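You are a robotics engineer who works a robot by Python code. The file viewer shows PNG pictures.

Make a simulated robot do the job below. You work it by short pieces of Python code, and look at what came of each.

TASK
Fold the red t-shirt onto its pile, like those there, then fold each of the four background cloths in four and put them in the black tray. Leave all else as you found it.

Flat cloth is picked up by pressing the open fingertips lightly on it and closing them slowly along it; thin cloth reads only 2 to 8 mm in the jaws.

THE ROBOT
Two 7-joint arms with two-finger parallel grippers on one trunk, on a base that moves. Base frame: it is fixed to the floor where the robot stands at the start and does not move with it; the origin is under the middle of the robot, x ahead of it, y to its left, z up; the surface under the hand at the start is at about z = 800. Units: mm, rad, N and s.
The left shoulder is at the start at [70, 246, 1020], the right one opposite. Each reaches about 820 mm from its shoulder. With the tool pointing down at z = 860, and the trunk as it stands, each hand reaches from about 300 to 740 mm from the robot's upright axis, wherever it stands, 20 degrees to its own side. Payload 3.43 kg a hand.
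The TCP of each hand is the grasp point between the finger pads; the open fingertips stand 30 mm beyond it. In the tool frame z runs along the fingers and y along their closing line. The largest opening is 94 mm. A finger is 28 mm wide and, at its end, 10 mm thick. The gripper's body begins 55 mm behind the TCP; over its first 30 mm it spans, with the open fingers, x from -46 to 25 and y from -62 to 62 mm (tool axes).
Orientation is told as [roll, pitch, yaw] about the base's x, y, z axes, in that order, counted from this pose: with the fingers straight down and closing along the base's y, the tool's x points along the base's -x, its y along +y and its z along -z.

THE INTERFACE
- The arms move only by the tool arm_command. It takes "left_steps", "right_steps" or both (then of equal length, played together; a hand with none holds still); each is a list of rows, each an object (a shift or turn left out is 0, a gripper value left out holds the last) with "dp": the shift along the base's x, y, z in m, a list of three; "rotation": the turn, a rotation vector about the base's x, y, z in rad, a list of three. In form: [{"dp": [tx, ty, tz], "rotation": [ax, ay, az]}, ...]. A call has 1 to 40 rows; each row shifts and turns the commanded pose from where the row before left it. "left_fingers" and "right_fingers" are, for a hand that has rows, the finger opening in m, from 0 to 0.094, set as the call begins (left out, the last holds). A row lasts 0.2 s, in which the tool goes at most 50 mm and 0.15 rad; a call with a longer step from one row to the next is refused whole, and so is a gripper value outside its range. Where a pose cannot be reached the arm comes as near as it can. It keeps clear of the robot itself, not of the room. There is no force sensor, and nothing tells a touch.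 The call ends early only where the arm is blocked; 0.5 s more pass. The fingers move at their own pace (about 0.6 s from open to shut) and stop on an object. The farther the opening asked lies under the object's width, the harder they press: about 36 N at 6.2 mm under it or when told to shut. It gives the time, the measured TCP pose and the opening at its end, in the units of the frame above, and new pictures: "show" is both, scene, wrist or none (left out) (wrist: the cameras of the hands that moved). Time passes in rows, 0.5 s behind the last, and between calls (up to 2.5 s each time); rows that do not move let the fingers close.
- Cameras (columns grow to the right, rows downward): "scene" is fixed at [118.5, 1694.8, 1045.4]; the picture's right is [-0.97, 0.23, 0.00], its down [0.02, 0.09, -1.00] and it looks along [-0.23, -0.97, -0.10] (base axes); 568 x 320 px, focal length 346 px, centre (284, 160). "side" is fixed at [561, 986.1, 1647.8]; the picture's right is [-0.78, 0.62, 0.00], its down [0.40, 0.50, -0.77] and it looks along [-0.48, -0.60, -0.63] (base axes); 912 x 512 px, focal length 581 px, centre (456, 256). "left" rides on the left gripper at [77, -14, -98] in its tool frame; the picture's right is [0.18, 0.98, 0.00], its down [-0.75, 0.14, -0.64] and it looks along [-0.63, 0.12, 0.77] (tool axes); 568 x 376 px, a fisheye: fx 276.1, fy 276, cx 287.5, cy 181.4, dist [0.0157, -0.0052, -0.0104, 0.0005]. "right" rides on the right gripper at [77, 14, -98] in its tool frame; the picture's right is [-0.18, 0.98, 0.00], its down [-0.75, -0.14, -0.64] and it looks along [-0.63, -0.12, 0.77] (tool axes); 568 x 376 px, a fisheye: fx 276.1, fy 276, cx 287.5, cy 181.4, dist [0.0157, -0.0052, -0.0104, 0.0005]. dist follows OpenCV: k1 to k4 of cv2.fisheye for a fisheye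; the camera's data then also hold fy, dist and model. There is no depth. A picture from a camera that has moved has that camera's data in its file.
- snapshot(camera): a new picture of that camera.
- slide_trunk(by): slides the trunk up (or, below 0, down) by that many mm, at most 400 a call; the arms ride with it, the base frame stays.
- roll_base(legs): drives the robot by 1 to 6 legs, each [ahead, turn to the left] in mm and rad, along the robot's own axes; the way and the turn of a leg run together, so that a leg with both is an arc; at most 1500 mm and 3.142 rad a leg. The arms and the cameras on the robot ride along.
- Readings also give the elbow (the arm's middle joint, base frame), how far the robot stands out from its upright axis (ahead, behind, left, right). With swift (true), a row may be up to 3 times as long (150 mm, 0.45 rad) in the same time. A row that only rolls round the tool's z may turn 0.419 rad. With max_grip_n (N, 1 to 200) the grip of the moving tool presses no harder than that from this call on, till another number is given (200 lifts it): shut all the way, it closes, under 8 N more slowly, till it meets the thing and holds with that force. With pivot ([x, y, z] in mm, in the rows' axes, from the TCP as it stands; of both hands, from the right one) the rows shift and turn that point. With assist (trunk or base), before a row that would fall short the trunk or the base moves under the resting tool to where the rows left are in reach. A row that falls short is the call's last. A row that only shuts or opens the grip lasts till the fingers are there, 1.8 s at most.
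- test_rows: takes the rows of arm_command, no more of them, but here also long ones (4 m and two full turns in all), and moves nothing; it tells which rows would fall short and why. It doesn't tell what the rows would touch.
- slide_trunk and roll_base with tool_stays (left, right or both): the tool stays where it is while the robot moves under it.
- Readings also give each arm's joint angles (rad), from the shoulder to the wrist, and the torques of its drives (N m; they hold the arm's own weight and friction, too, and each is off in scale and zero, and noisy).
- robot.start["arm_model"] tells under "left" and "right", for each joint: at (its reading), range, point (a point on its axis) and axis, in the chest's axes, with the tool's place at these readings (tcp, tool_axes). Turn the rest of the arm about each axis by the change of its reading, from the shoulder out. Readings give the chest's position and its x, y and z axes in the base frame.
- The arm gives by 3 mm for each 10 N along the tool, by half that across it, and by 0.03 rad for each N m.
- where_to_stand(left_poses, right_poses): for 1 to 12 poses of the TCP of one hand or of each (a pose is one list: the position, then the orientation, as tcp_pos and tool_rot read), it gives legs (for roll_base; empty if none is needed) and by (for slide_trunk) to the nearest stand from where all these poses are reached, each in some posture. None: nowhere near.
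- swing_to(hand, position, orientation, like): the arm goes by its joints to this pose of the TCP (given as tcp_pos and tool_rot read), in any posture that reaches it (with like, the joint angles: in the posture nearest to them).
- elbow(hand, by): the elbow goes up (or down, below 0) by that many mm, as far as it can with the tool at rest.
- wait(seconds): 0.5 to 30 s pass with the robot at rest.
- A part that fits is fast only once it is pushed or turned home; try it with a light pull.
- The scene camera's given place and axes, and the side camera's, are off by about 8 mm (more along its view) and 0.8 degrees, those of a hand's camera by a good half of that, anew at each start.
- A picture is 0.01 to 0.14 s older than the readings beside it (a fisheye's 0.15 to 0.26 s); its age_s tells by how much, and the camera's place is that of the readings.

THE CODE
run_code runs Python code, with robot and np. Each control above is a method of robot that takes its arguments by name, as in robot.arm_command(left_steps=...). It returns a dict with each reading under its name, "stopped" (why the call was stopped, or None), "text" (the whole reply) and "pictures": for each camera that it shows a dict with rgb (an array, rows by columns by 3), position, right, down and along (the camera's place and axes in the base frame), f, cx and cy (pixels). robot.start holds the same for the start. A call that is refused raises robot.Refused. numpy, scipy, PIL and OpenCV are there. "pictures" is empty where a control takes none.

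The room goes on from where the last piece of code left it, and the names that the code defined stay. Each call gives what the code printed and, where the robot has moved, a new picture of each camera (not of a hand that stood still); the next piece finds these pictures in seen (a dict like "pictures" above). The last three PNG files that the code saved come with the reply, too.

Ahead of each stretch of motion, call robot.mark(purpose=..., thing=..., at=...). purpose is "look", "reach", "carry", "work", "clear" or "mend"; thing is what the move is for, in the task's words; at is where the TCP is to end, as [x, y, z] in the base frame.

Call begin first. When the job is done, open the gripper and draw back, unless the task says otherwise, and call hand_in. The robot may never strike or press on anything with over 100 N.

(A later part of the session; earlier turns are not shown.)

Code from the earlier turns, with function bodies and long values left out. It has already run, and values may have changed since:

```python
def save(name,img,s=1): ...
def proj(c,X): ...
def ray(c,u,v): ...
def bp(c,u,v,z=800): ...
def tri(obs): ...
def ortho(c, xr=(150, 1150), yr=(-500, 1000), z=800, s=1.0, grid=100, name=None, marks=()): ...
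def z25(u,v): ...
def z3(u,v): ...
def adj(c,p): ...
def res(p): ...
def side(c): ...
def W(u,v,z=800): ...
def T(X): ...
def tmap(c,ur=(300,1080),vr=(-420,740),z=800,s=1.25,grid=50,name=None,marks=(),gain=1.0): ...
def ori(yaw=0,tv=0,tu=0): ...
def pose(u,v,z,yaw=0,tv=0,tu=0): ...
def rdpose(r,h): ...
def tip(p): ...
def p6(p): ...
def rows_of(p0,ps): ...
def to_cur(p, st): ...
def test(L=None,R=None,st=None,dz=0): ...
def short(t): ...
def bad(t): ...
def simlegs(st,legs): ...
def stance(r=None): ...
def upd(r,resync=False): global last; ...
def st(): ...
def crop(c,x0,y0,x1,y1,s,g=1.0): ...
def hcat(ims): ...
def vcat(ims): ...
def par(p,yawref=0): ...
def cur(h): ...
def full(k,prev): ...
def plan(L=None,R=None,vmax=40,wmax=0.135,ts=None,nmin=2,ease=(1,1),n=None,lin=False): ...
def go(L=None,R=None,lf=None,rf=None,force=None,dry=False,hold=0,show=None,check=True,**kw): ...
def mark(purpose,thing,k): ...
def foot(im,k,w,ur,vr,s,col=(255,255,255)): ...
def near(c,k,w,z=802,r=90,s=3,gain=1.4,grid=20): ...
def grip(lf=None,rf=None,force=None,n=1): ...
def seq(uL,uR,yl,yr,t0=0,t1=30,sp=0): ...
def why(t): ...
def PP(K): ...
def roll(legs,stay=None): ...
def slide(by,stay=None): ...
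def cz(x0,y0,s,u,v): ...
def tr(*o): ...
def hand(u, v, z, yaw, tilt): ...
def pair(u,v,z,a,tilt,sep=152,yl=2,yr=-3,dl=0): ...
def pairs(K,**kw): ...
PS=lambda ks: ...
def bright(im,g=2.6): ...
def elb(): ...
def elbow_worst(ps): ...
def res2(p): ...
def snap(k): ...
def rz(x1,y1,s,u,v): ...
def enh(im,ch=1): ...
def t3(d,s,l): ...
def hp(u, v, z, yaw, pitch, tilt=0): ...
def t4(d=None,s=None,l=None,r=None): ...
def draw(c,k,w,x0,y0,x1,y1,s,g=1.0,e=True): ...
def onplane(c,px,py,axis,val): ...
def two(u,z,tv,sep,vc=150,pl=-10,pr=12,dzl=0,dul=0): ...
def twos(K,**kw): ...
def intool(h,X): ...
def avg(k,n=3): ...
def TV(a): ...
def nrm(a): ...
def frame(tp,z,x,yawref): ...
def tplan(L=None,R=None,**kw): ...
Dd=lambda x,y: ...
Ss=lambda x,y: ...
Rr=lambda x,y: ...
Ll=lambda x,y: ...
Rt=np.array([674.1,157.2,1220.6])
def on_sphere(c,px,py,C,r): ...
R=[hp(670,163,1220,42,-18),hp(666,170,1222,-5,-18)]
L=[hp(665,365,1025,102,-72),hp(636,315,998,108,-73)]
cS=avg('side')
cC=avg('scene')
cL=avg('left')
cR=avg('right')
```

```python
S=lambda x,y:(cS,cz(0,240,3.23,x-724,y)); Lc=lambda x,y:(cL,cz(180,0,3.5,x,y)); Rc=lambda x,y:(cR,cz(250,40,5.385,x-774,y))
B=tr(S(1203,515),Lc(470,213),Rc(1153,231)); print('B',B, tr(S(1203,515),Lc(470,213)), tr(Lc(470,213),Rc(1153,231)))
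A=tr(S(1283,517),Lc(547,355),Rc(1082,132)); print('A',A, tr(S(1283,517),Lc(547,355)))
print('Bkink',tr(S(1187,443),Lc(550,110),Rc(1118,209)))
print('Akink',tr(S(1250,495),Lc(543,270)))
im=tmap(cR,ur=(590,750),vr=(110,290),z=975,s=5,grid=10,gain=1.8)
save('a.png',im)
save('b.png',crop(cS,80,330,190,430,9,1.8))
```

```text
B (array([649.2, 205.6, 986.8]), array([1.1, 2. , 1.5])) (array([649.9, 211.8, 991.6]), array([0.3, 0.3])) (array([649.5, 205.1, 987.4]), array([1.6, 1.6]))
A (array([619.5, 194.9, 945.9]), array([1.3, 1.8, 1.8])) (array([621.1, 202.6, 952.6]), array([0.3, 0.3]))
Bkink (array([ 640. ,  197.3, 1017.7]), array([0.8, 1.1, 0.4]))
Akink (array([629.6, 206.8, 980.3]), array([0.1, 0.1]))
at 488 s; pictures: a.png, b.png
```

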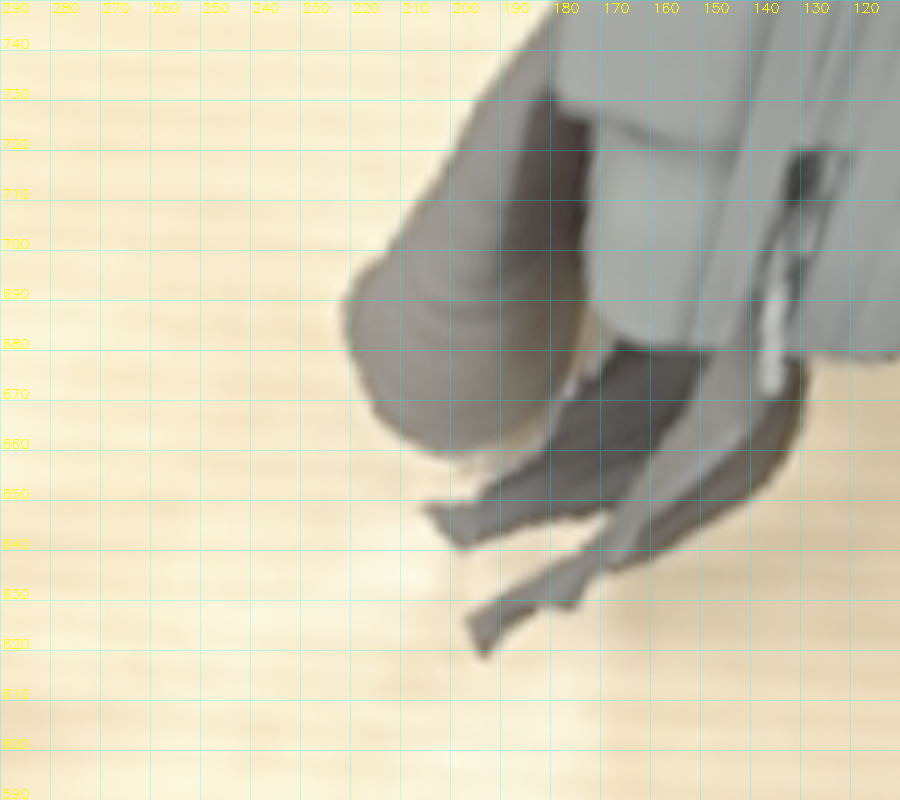

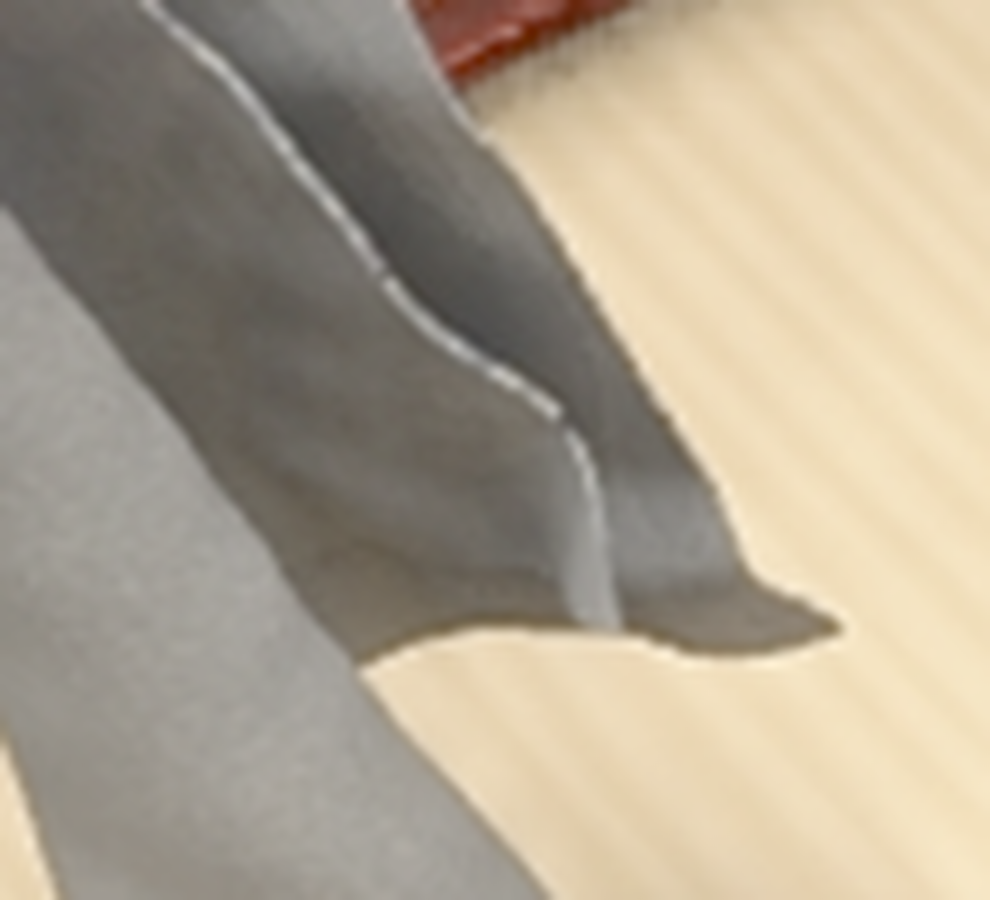

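```python
Lg=hp(654.5,180.6,991,108,-74)
a=np.array([0.309*0.961,-0.951*0.961,-0.276])
p=np.array([654.5,180.6,991])-a*42
L=[hp(p[0],p[1],p[2],108,-74)]
print(p,tplan(L+[Lg],None))
go(L,None,lf=24,hold=1)
st()
cS=avg('side'); cL=avg('left'); cR=avg('right')
save('a.png',hcat([crop(cL,220,0,380,180,5,2.0),crop(cR,270,40,370,140,9,2.0)]))
save('b.png',crop(cS,80,330,230,460,6,1.6))
```

```text
[ 642.03  218.98 1002.59] ('every row is in reach', None)
left tip [ 643.6  218.1 1006.3] cmd [ 642.   219.  1002.6] rot err 0.004 grip 23.9 q [ 1.35  1.27  1.23  2.29  2.88  0.3  -1.97]
right tip [ 665.5  171.  1224.4] cmd [ 666.  170. 1222.] rot err 0.007 grip 2.0 q [ 2.81 -0.1   0.56  1.5   0.72 -1.87  1.35]
stance [271.5  131.25   0.12] chest z 1227.7 stopped None t 489.2
at 489 s; pictures: scene, left, side, a.png, b.png
```

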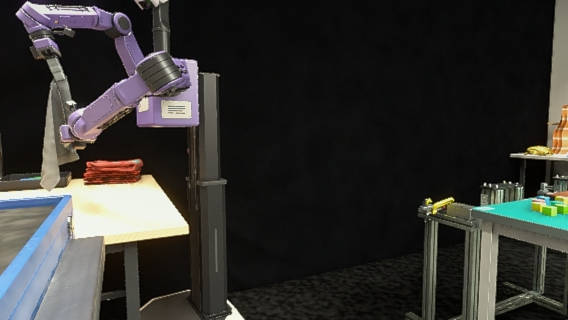

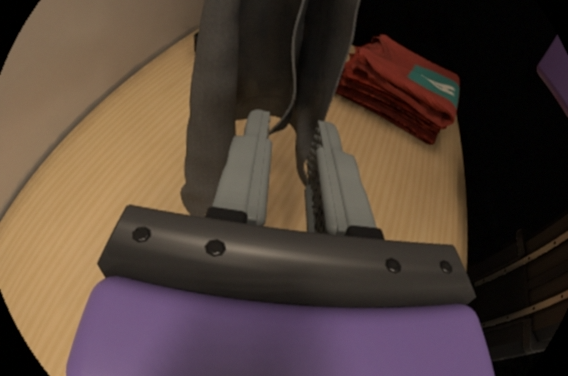

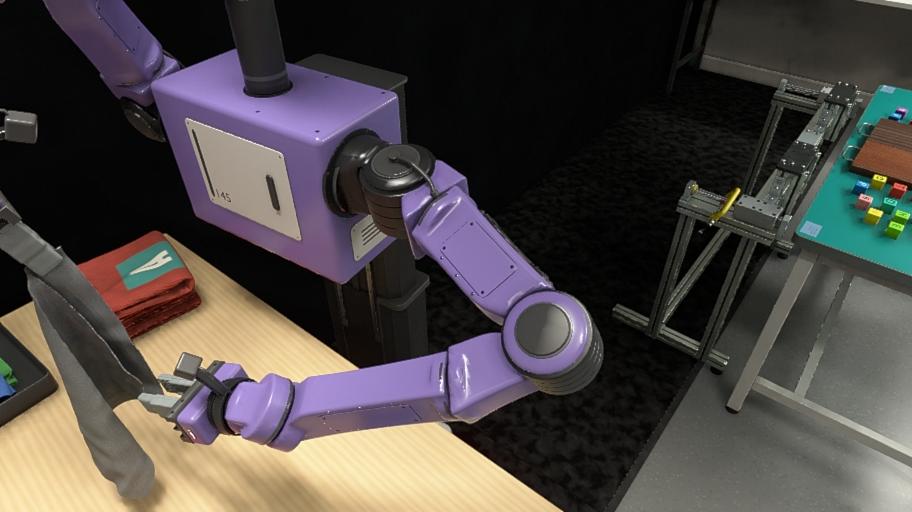

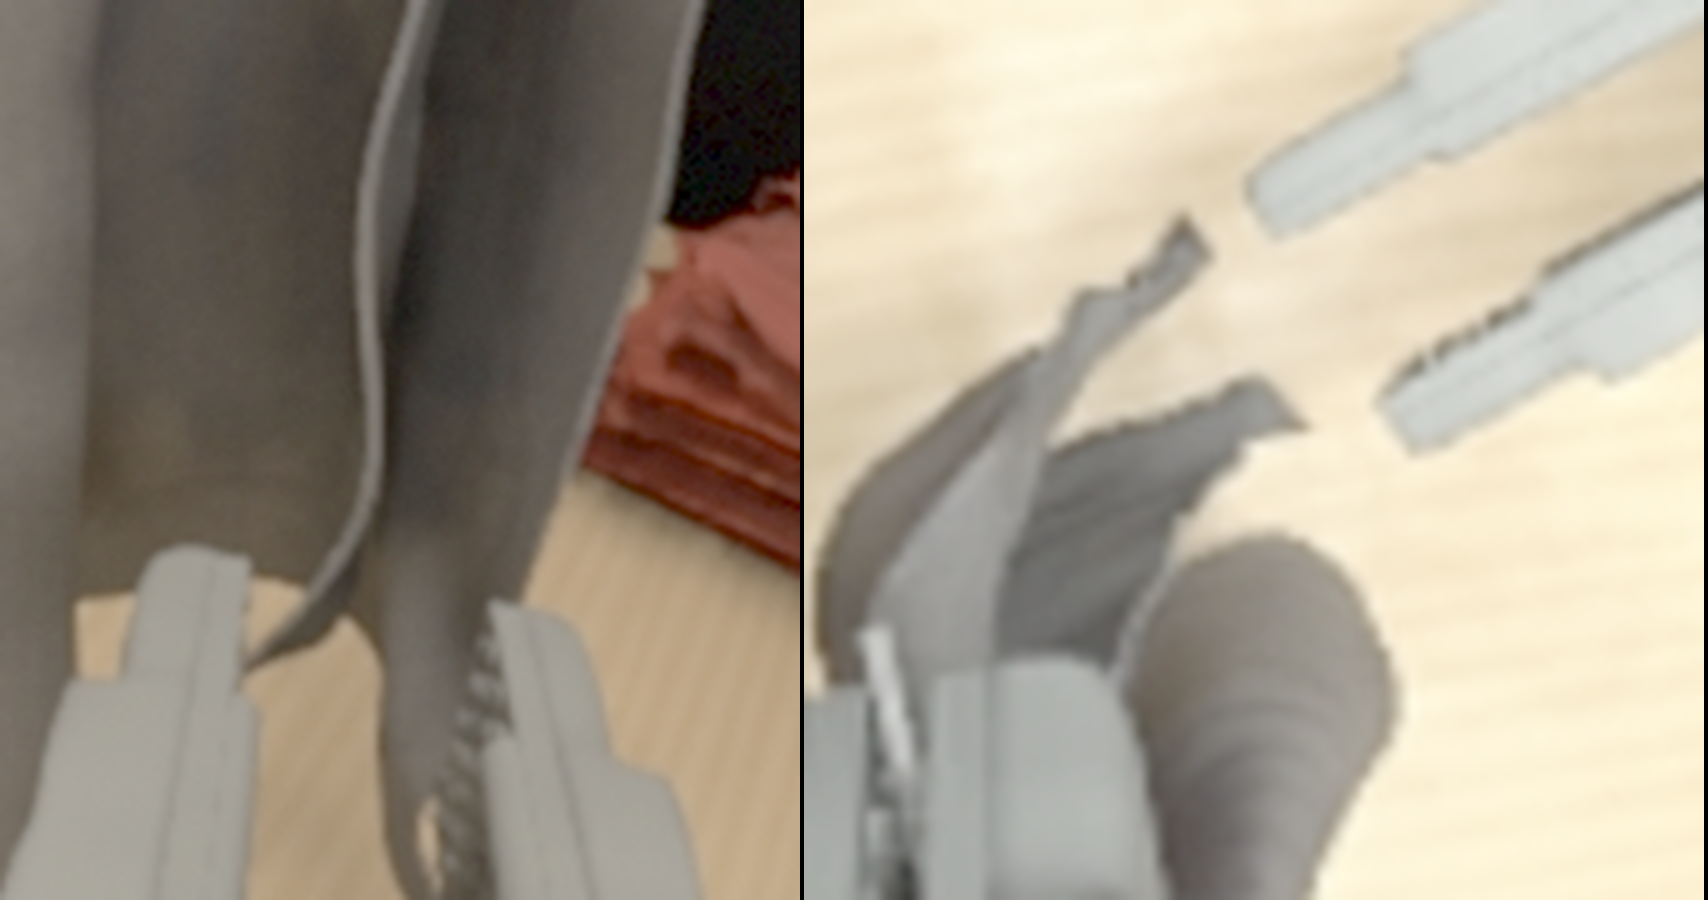

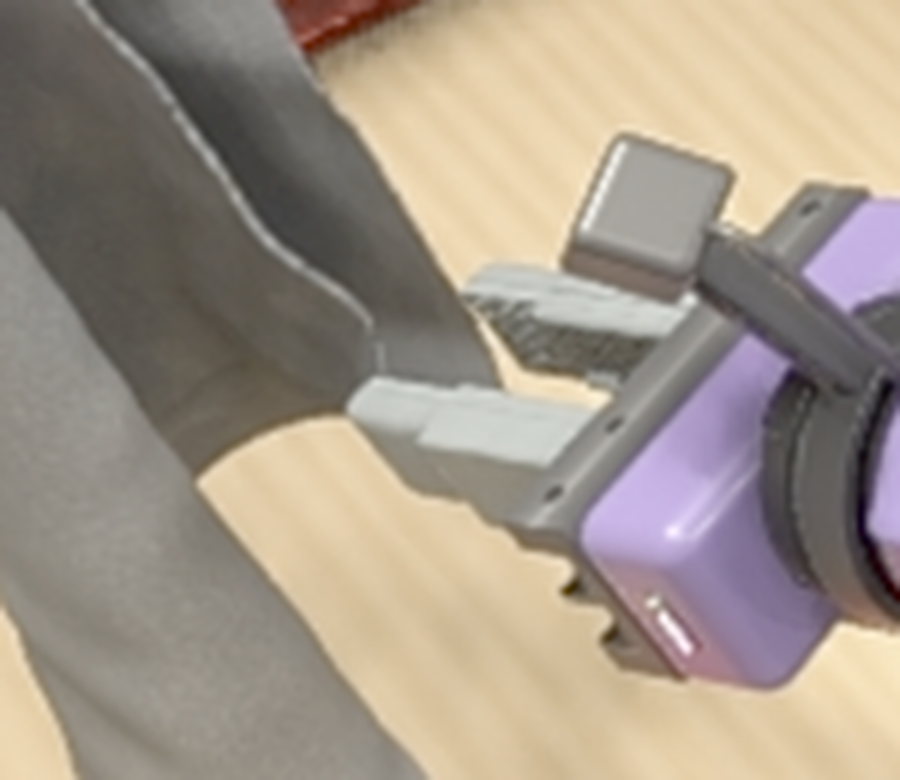

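```python
lat=np.array([0.951,0.309,0])
p0=np.array([642.0,219.0,1002.6])
p1=p0+lat*7.5+a*5
p2=p0+lat*9+a*44+np.array([0,0,0.5])
L=[hp(*p1,108,-74),hp(*p2,108,-74)]
print(p2,tplan(L,None))
go(L,None,vmax=14,hold=1)
st()
cS=avg('side'); cL=avg('left'); cR=avg('right')
save('a.png',hcat([crop(cL,220,40,380,220,5,2.0),crop(cR,270,40,370,140,9,2.0)]))
save('b.png',crop(cS,80,330,230,460,6,1.6))
```

```text
[663.62 181.57 990.96] ('every row is in reach', None)
left tip [662.8 180.  994.6] cmd [663.6 181.6 991. ] rot err 0.001 grip 23.9 q [ 1.21  1.11  1.38  2.21  2.74  0.21 -1.77]
right tip [ 665.4  171.5 1224.3] cmd [ 666.  170. 1222.] rot err 0.007 grip 2.0 q [ 2.81 -0.11  0.56  1.5   0.72 -1.87  1.35]
stance [271.5  131.25   0.12] chest z 1227.4 stopped None t 490.7
at 492 s; pictures: scene, left, side, a.png, b.png
```

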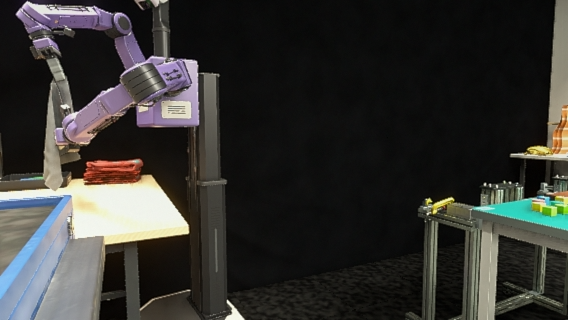

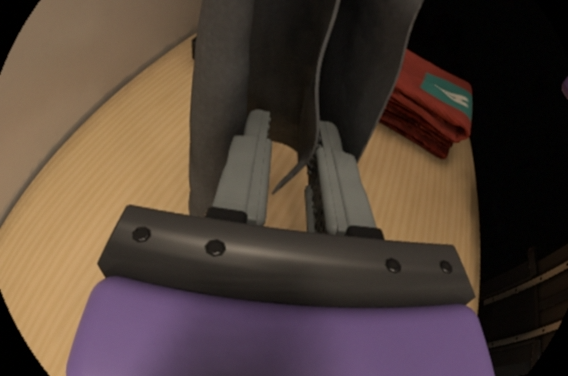

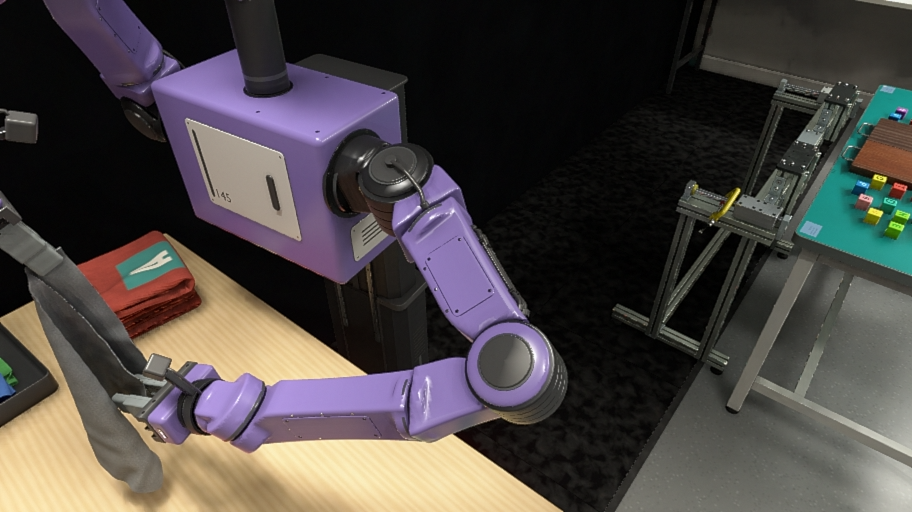

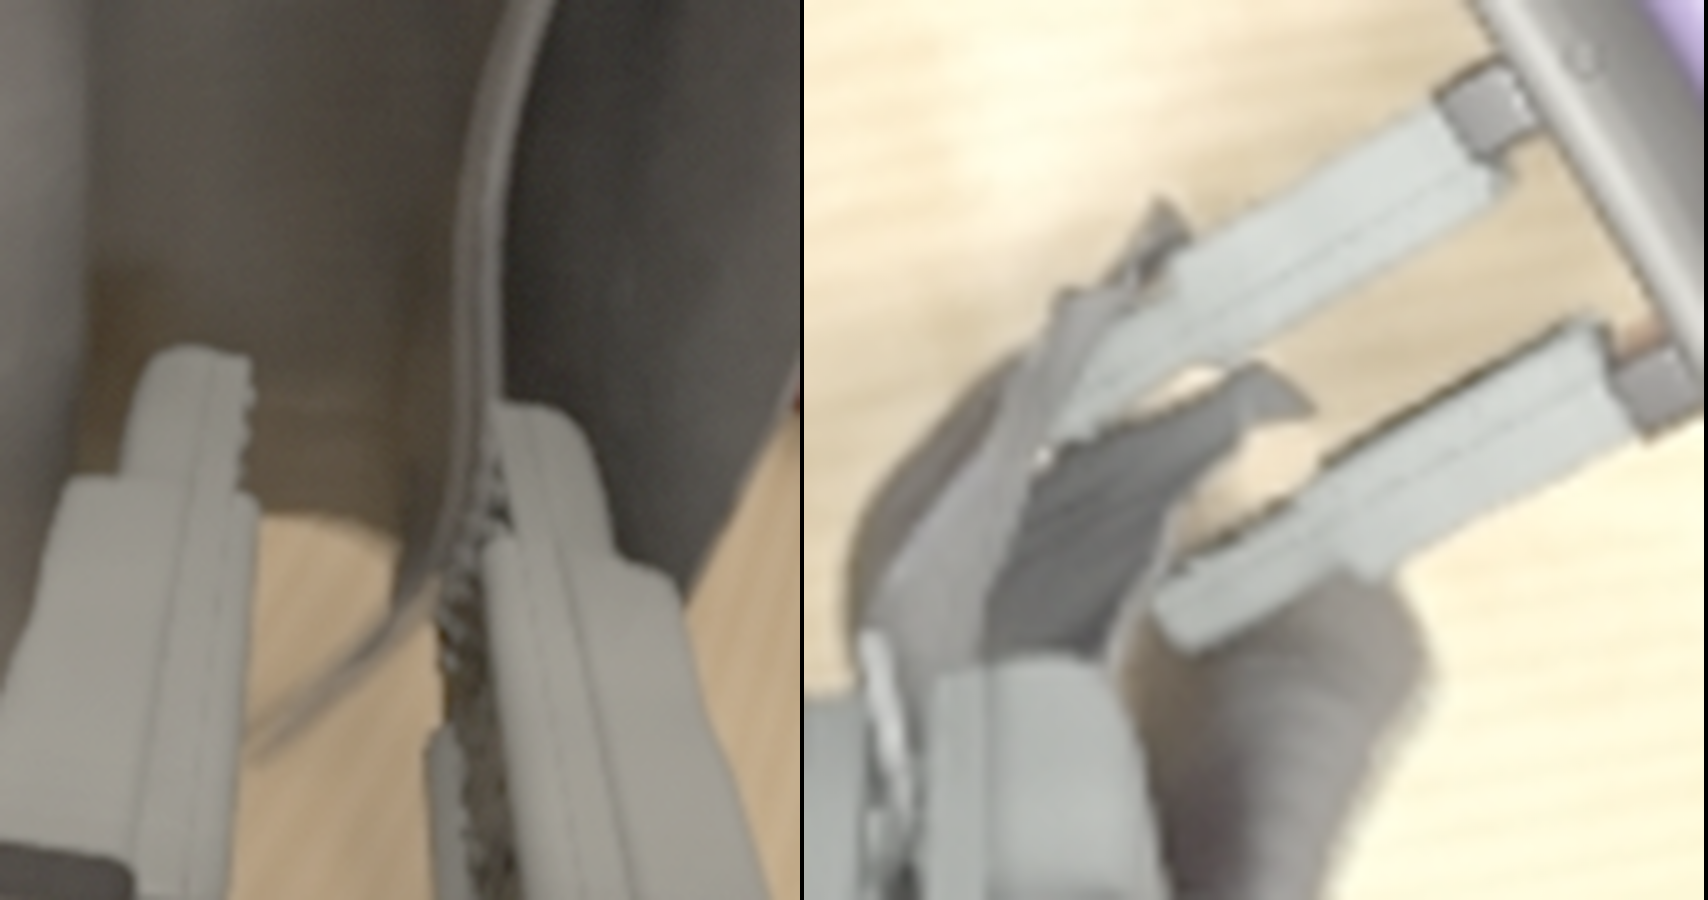

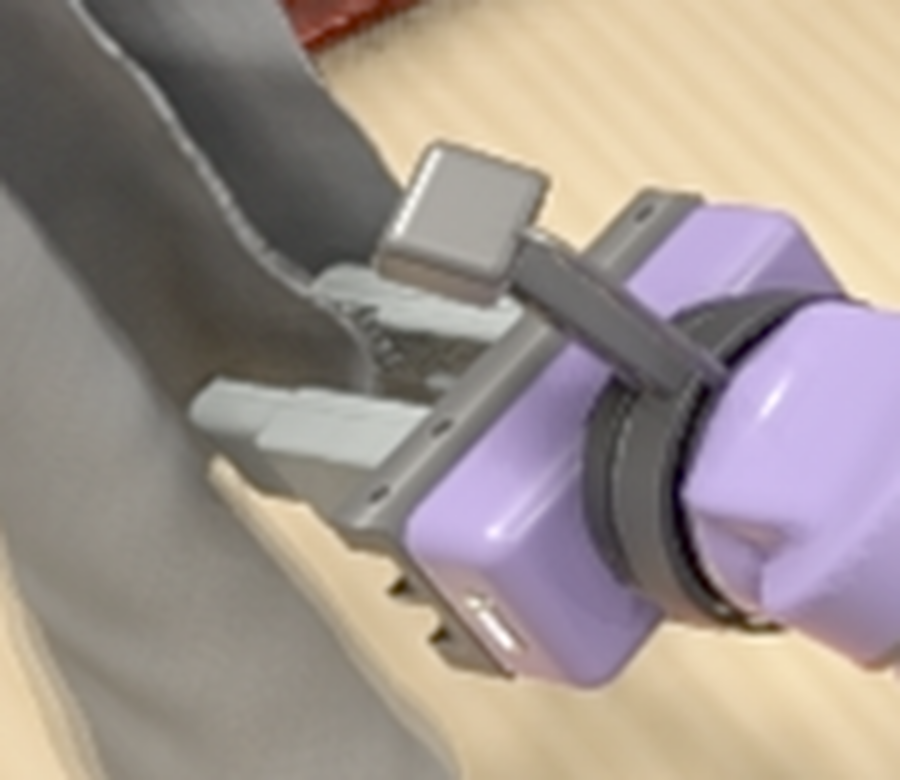

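```python
grip(0,None,40,n=2)
st()
L=[hp(700,215,1000,106,-68),hp(760,260,1035,100,-46),hp(820,288,1108,90,-14)]
R=[hp(690,150,1215,10,-13),hp(735,108,1190,38,-5),hp(820,30,1108,90,8)]
print(tplan(L,R))
cL=avg('left'); cR=avg('right')
save('a.png',hcat([crop(cL,220,40,380,220,5,2.0),crop(cR,270,40,370,140,9,2.0)]))
```

```text
left tip [662.7 180.1 994.6] cmd [663.6 181.6 991. ] rot err 0.004 grip 6.3 q [ 1.21  1.11  1.38  2.21  2.74  0.2  -1.77]
right tip [ 665.2  171.6 1224.4] cmd [ 666.  170. 1222.] rot err 0.007 grip 2.0 q [ 2.81 -0.11  0.56  1.5   0.72 -1.87  1.35]
stance [271.5  131.25   0.12] chest z 1227.4 stopped None t 493.2
('every row is in reach', -258)
at 494 s; pictures: scene, left, side, a.png
```

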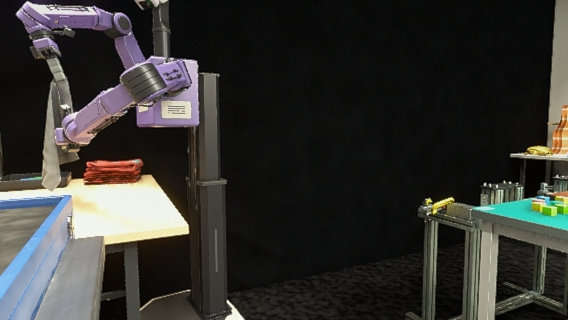

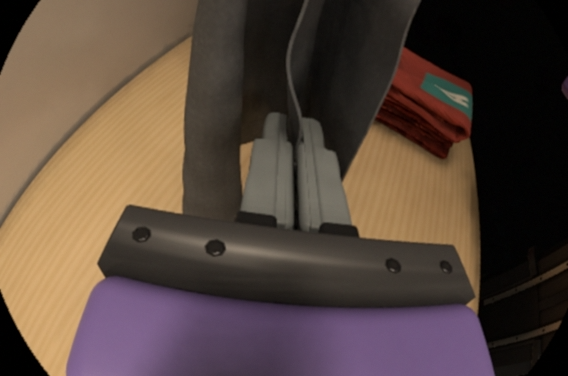

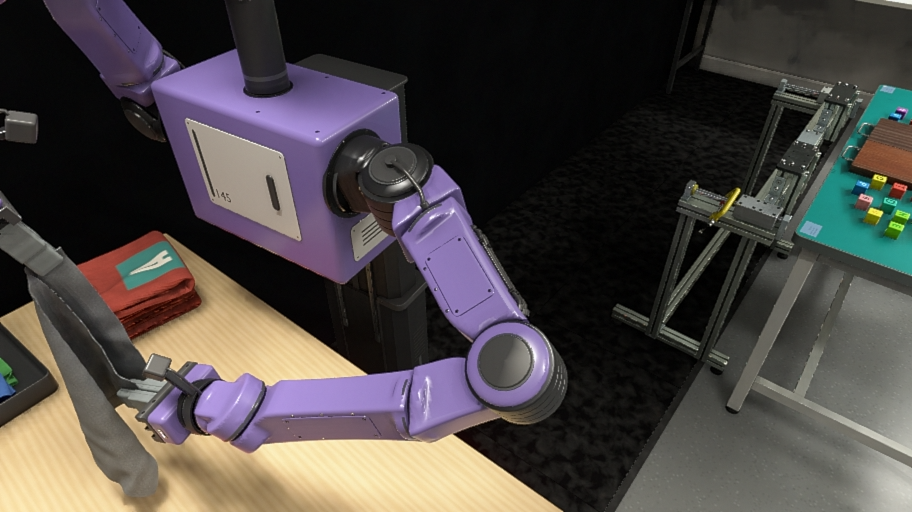

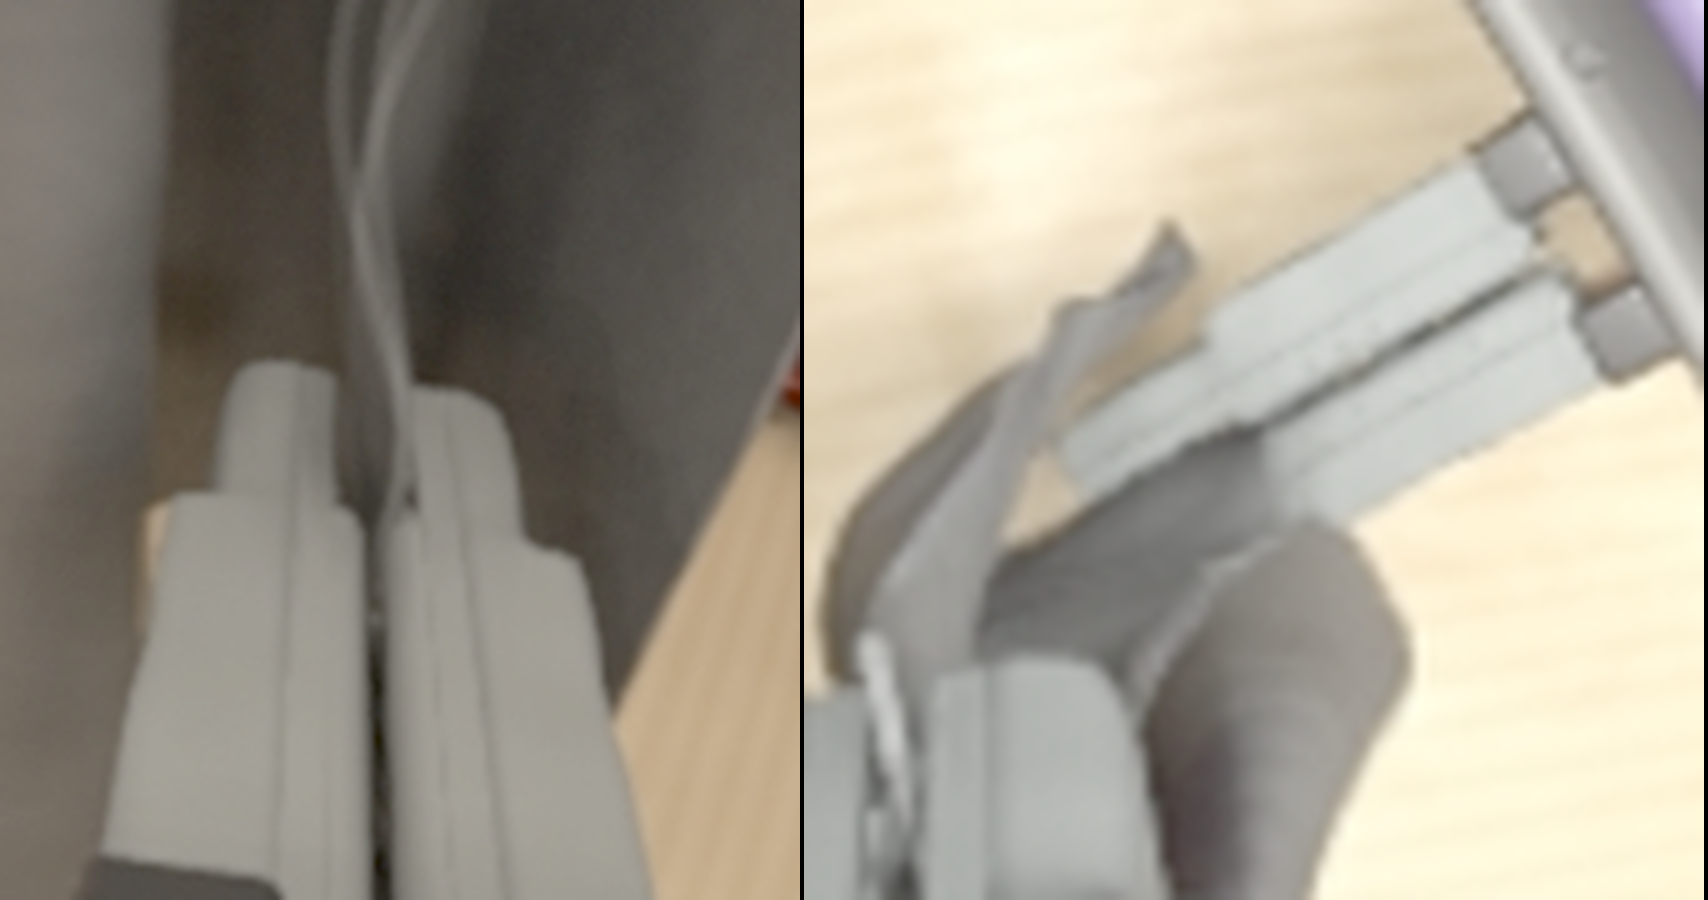

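```python
mark('work','grey cloth (spread it by two corners)',L[-1])
go(L,R,hold=4)
st()
for i in range(4): cC=avg('scene')
cS=avg('side'); cL=avg('left'); cR=avg('right')
save('a.png',hcat([crop(cL,130,0,430,230,2.5,1.8),crop(cR,130,0,430,230,2.5,1.5)]))
```

```text
left tip [ 820.1  286.5 1111.3] cmd [ 820.  288. 1108.] rot err 0.007 grip 6.2 q [ 2.14  0.43  1.    1.37  1.91  1.52 -1.45]
right tip [ 819.7   31.4 1108.8] cmd [ 820.   30. 1108.] rot err 0.003 grip 2.0 q [ 2.44  0.5   0.66  1.62 -0.31 -1.36 -0.47]
stance [271.5  131.25   0.12] chest z 1226.7 stopped None t 498.2
at 500 s; pictures: scene, right, left, side, a.png
```

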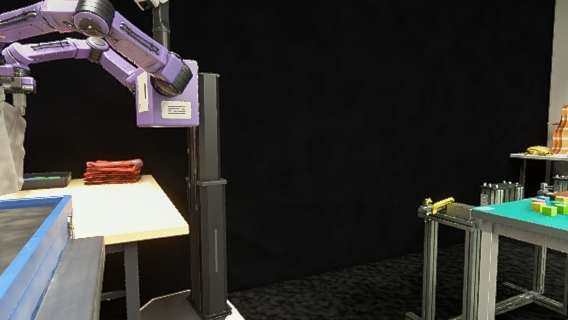

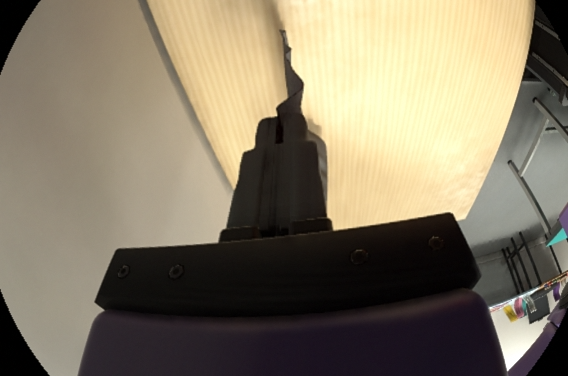

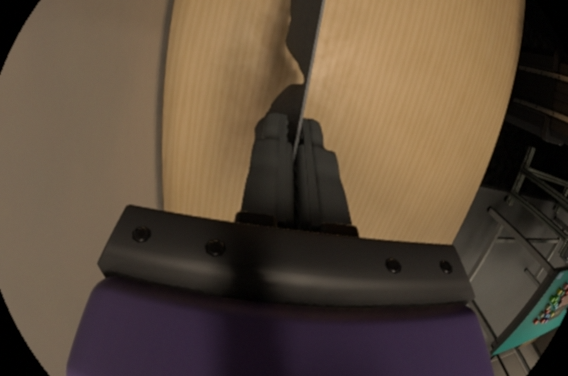

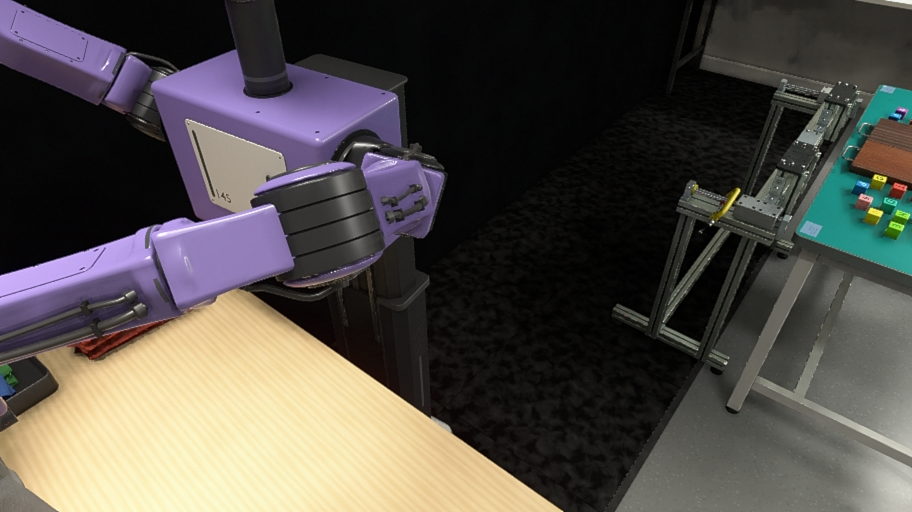

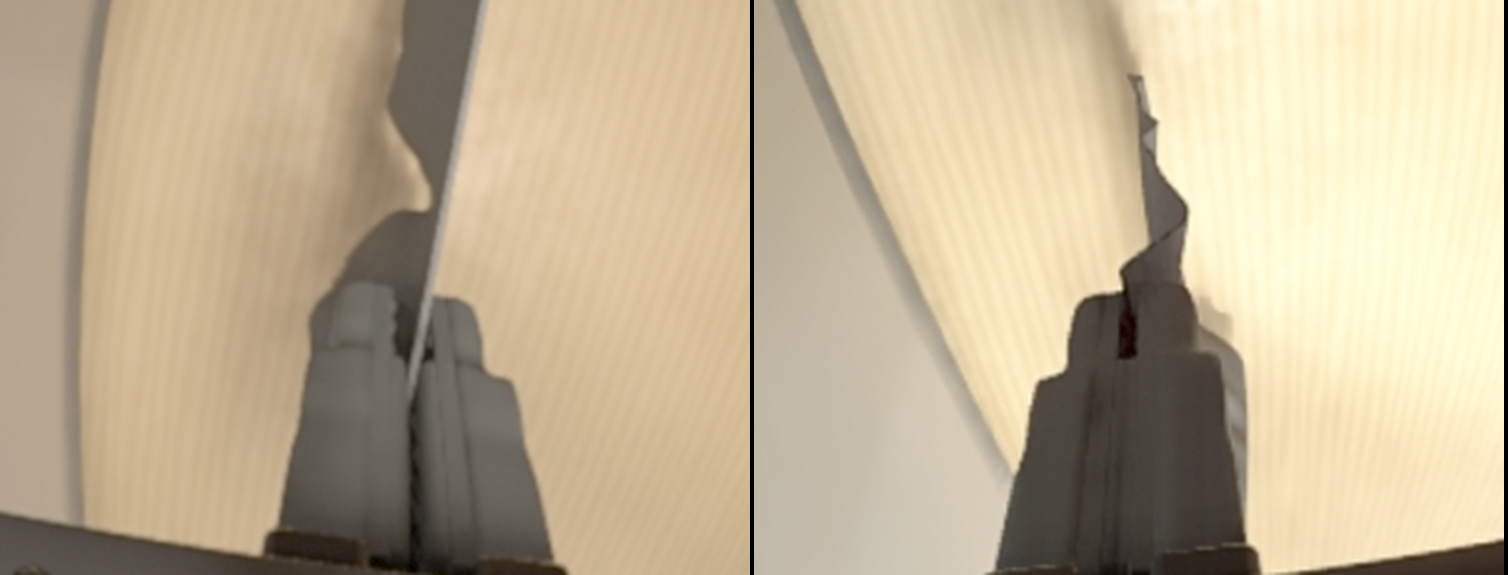

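```python
K=[(755,1072,3,269),(670,1035,10,271),(602,975,18,272),(562,925,25,272)]
L,R=twos(K,vc=160,pl=-14,pr=8,dzl=-3)
print(tplan(L,R))
mark('work','grey cloth (lay its lower half flat)',L[-1])
go(L,R,vmax=30,hold=2)
st()
cS=avg('side'); cL=avg('left'); cR=avg('right'); cC=avg('scene')
save('a.png',hcat([tmap(cS,ur=(480,820),vr=(-40,360),z=802,s=2,grid=20)]))
save('b.png',hcat([tmap(cL,ur=(480,820),vr=(-40,360),z=802,s=2,grid=20,gain=1.6),tmap(cR,ur=(480,820),vr=(-40,360),z=802,s=2,grid=20)]))
```

```text
('every row is in reach', -324)
left tip [562.7 291.7 924.4] cmd [562. 296. 922.] rot err 0.009 grip 6.2 q [ 1.99  0.73  0.78  2.12  1.85  1.19 -1.03]
right tip [560.4  30.  927.9] cmd [562.  24. 925.] rot err 0.016 grip 2.0 q [ 2.27  0.6   0.49  2.28 -0.55 -0.89 -0.36]
stance [271.5  131.25   0.12] chest z 1227.4 stopped None t 503.2
at 503 s; pictures: scene, right, left, side, a.png, b.png
```

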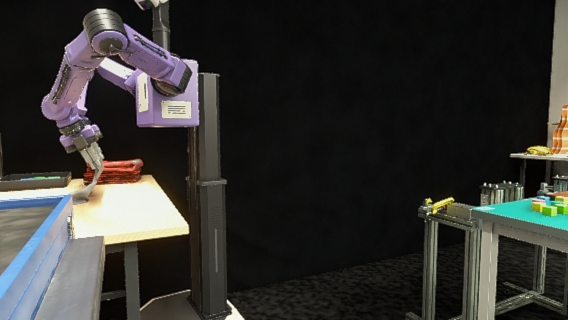

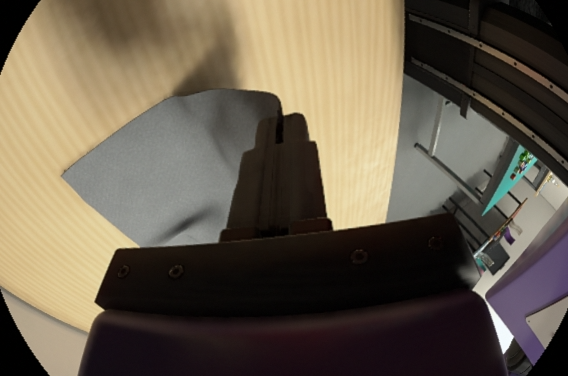

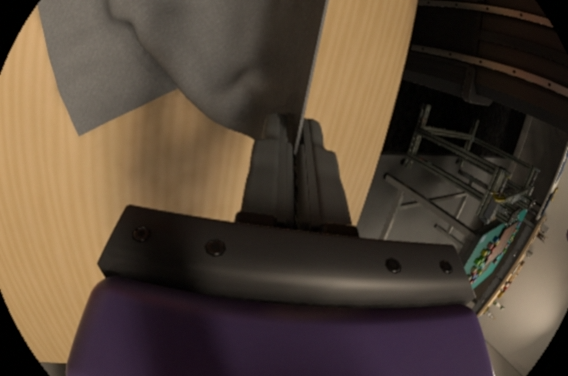

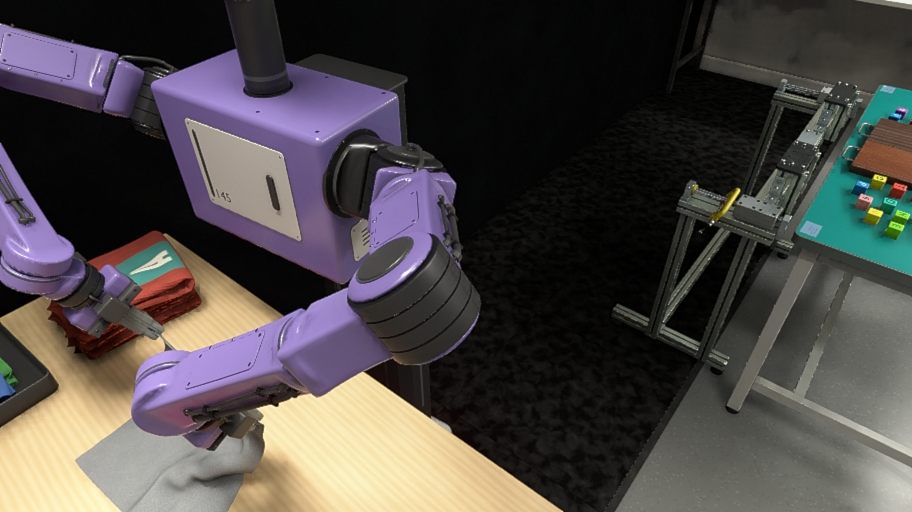

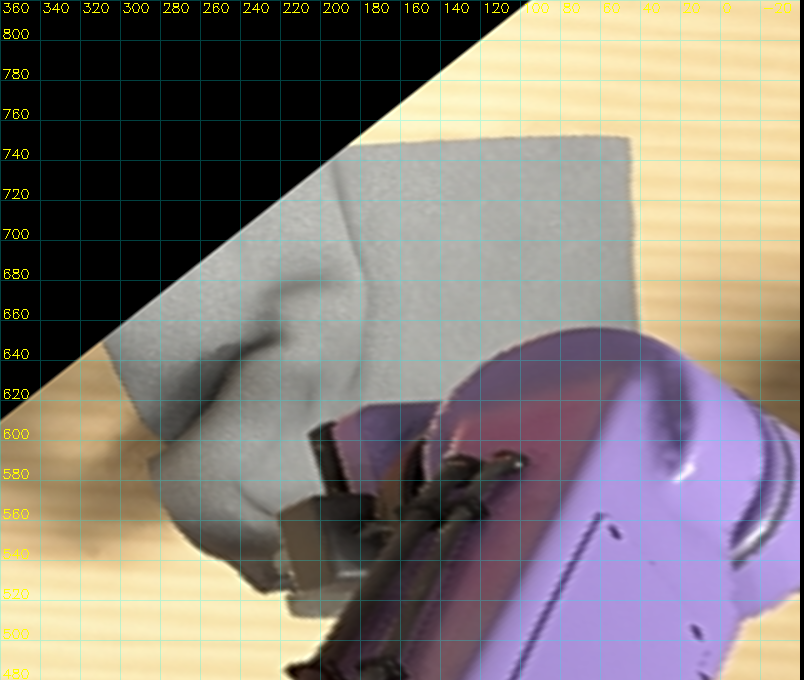

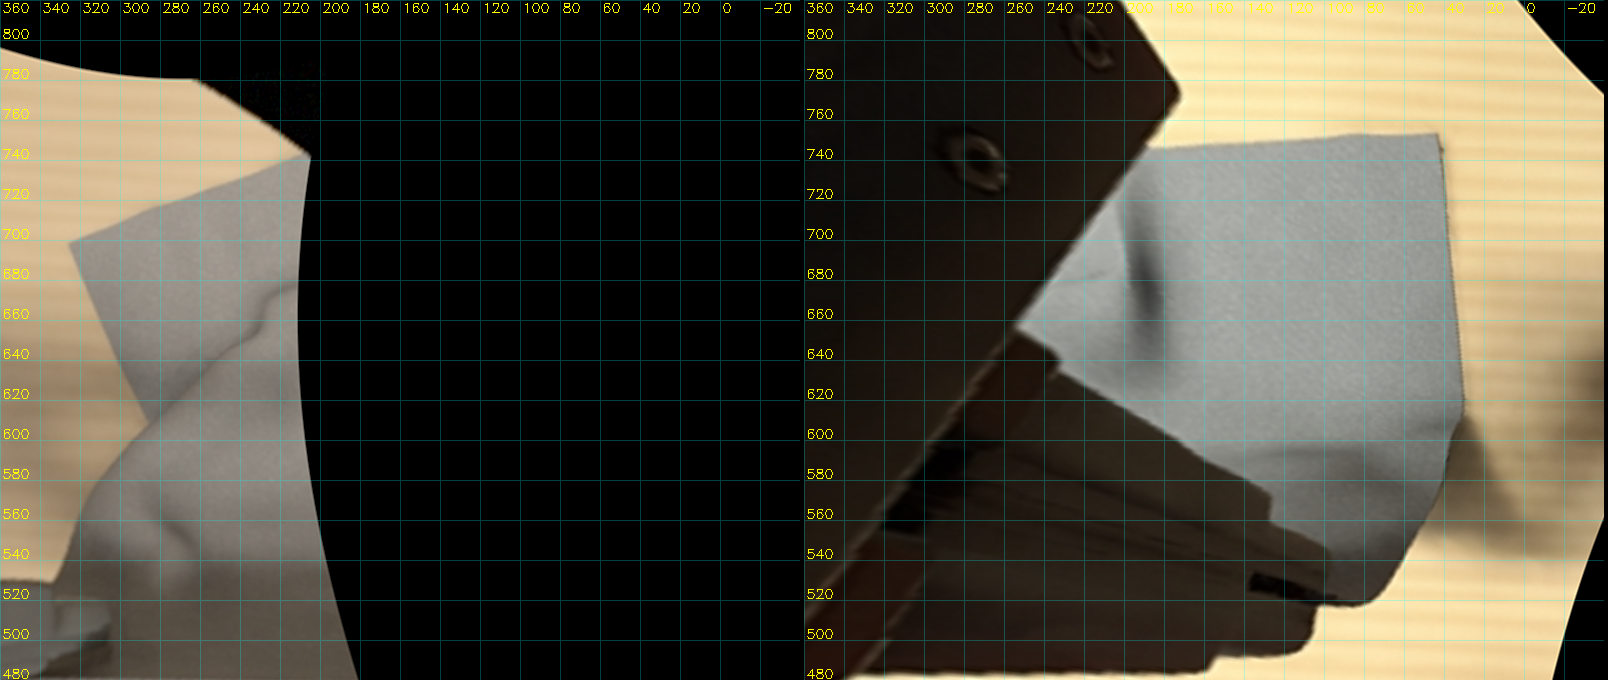

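```python
for K in ([(535,932,27,262),(505,930,30,261)],[(535,932,27,262),(490,930,32,261)]):
    L,R=twos(K,vc=165,pl=-14,pr=8,dzl=-3)
    print(tplan(L,R))
print(elb())
```

```text
('every row is in reach', -323)
('every row is in reach', -324)
elbows [ 505.  586. 1299.] [ 591. -234. 1362.]
None
at 503 s; pictures: scene, side
```

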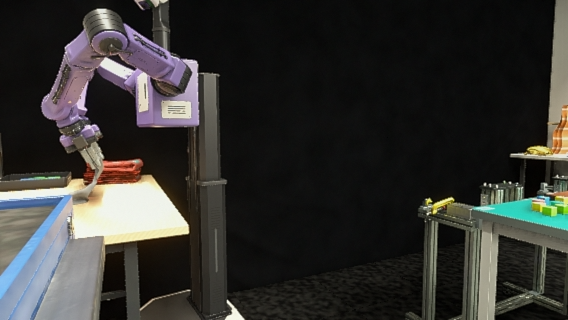

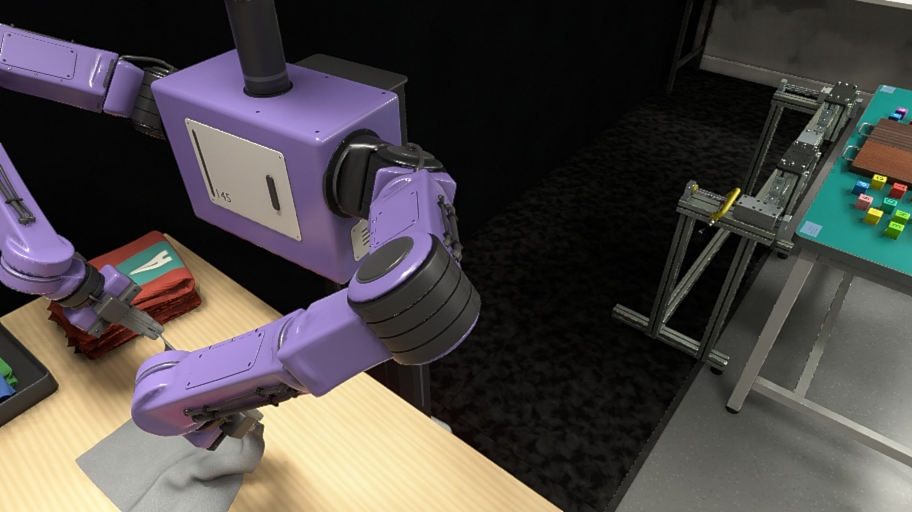

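```python
L=[two(535,940,27,262,vc=168,pl=-14,pr=8,dzl=-3)[0],two(500,932,30,261,vc=176,pl=-14,pr=8,dzl=-3)[0]]
R=[two(535,940,27,262,vc=168,pl=-14,pr=8,dzl=-3)[1],two(500,932,30,261,vc=176,pl=-14,pr=8,dzl=-3)[1]]
print(tplan(L,R))
mark('work','grey cloth (draw its lower half flat)',L[-1])
go(L,R,vmax=22,hold=2)
st()
cS=avg('side'); cL=avg('left'); cR=avg('right'); cC=avg('scene')
save('a.png',hcat([tmap(cS,ur=(440,780),vr=(-20,380),z=802,s=2,grid=20)]))
save('b.png',hcat([tmap(cL,ur=(440,780),vr=(-20,380),z=802,s=2,grid=20,gain=1.6),tmap(cR,ur=(440,780),vr=(-20,380),z=802,s=2,grid=20)]))
```

```text
('every row is in reach', -318)
left tip [499.3 305.5 930.9] cmd [500.  306.5 929. ] rot err 0.007 grip 6.2 q [ 2.04  0.83  0.71  2.28  1.82  1.22 -1.  ]
right tip [498.3  48.7 936.3] cmd [500.   45.5 932. ] rot err 0.012 grip 2.0 q [ 2.25  0.54  0.55  2.4  -0.54 -0.82 -0.28]
stance [271.5  131.25   0.12] chest z 1227.3 stopped None t 504.6
at 505 s; pictures: scene, right, left, side, a.png, b.png
```

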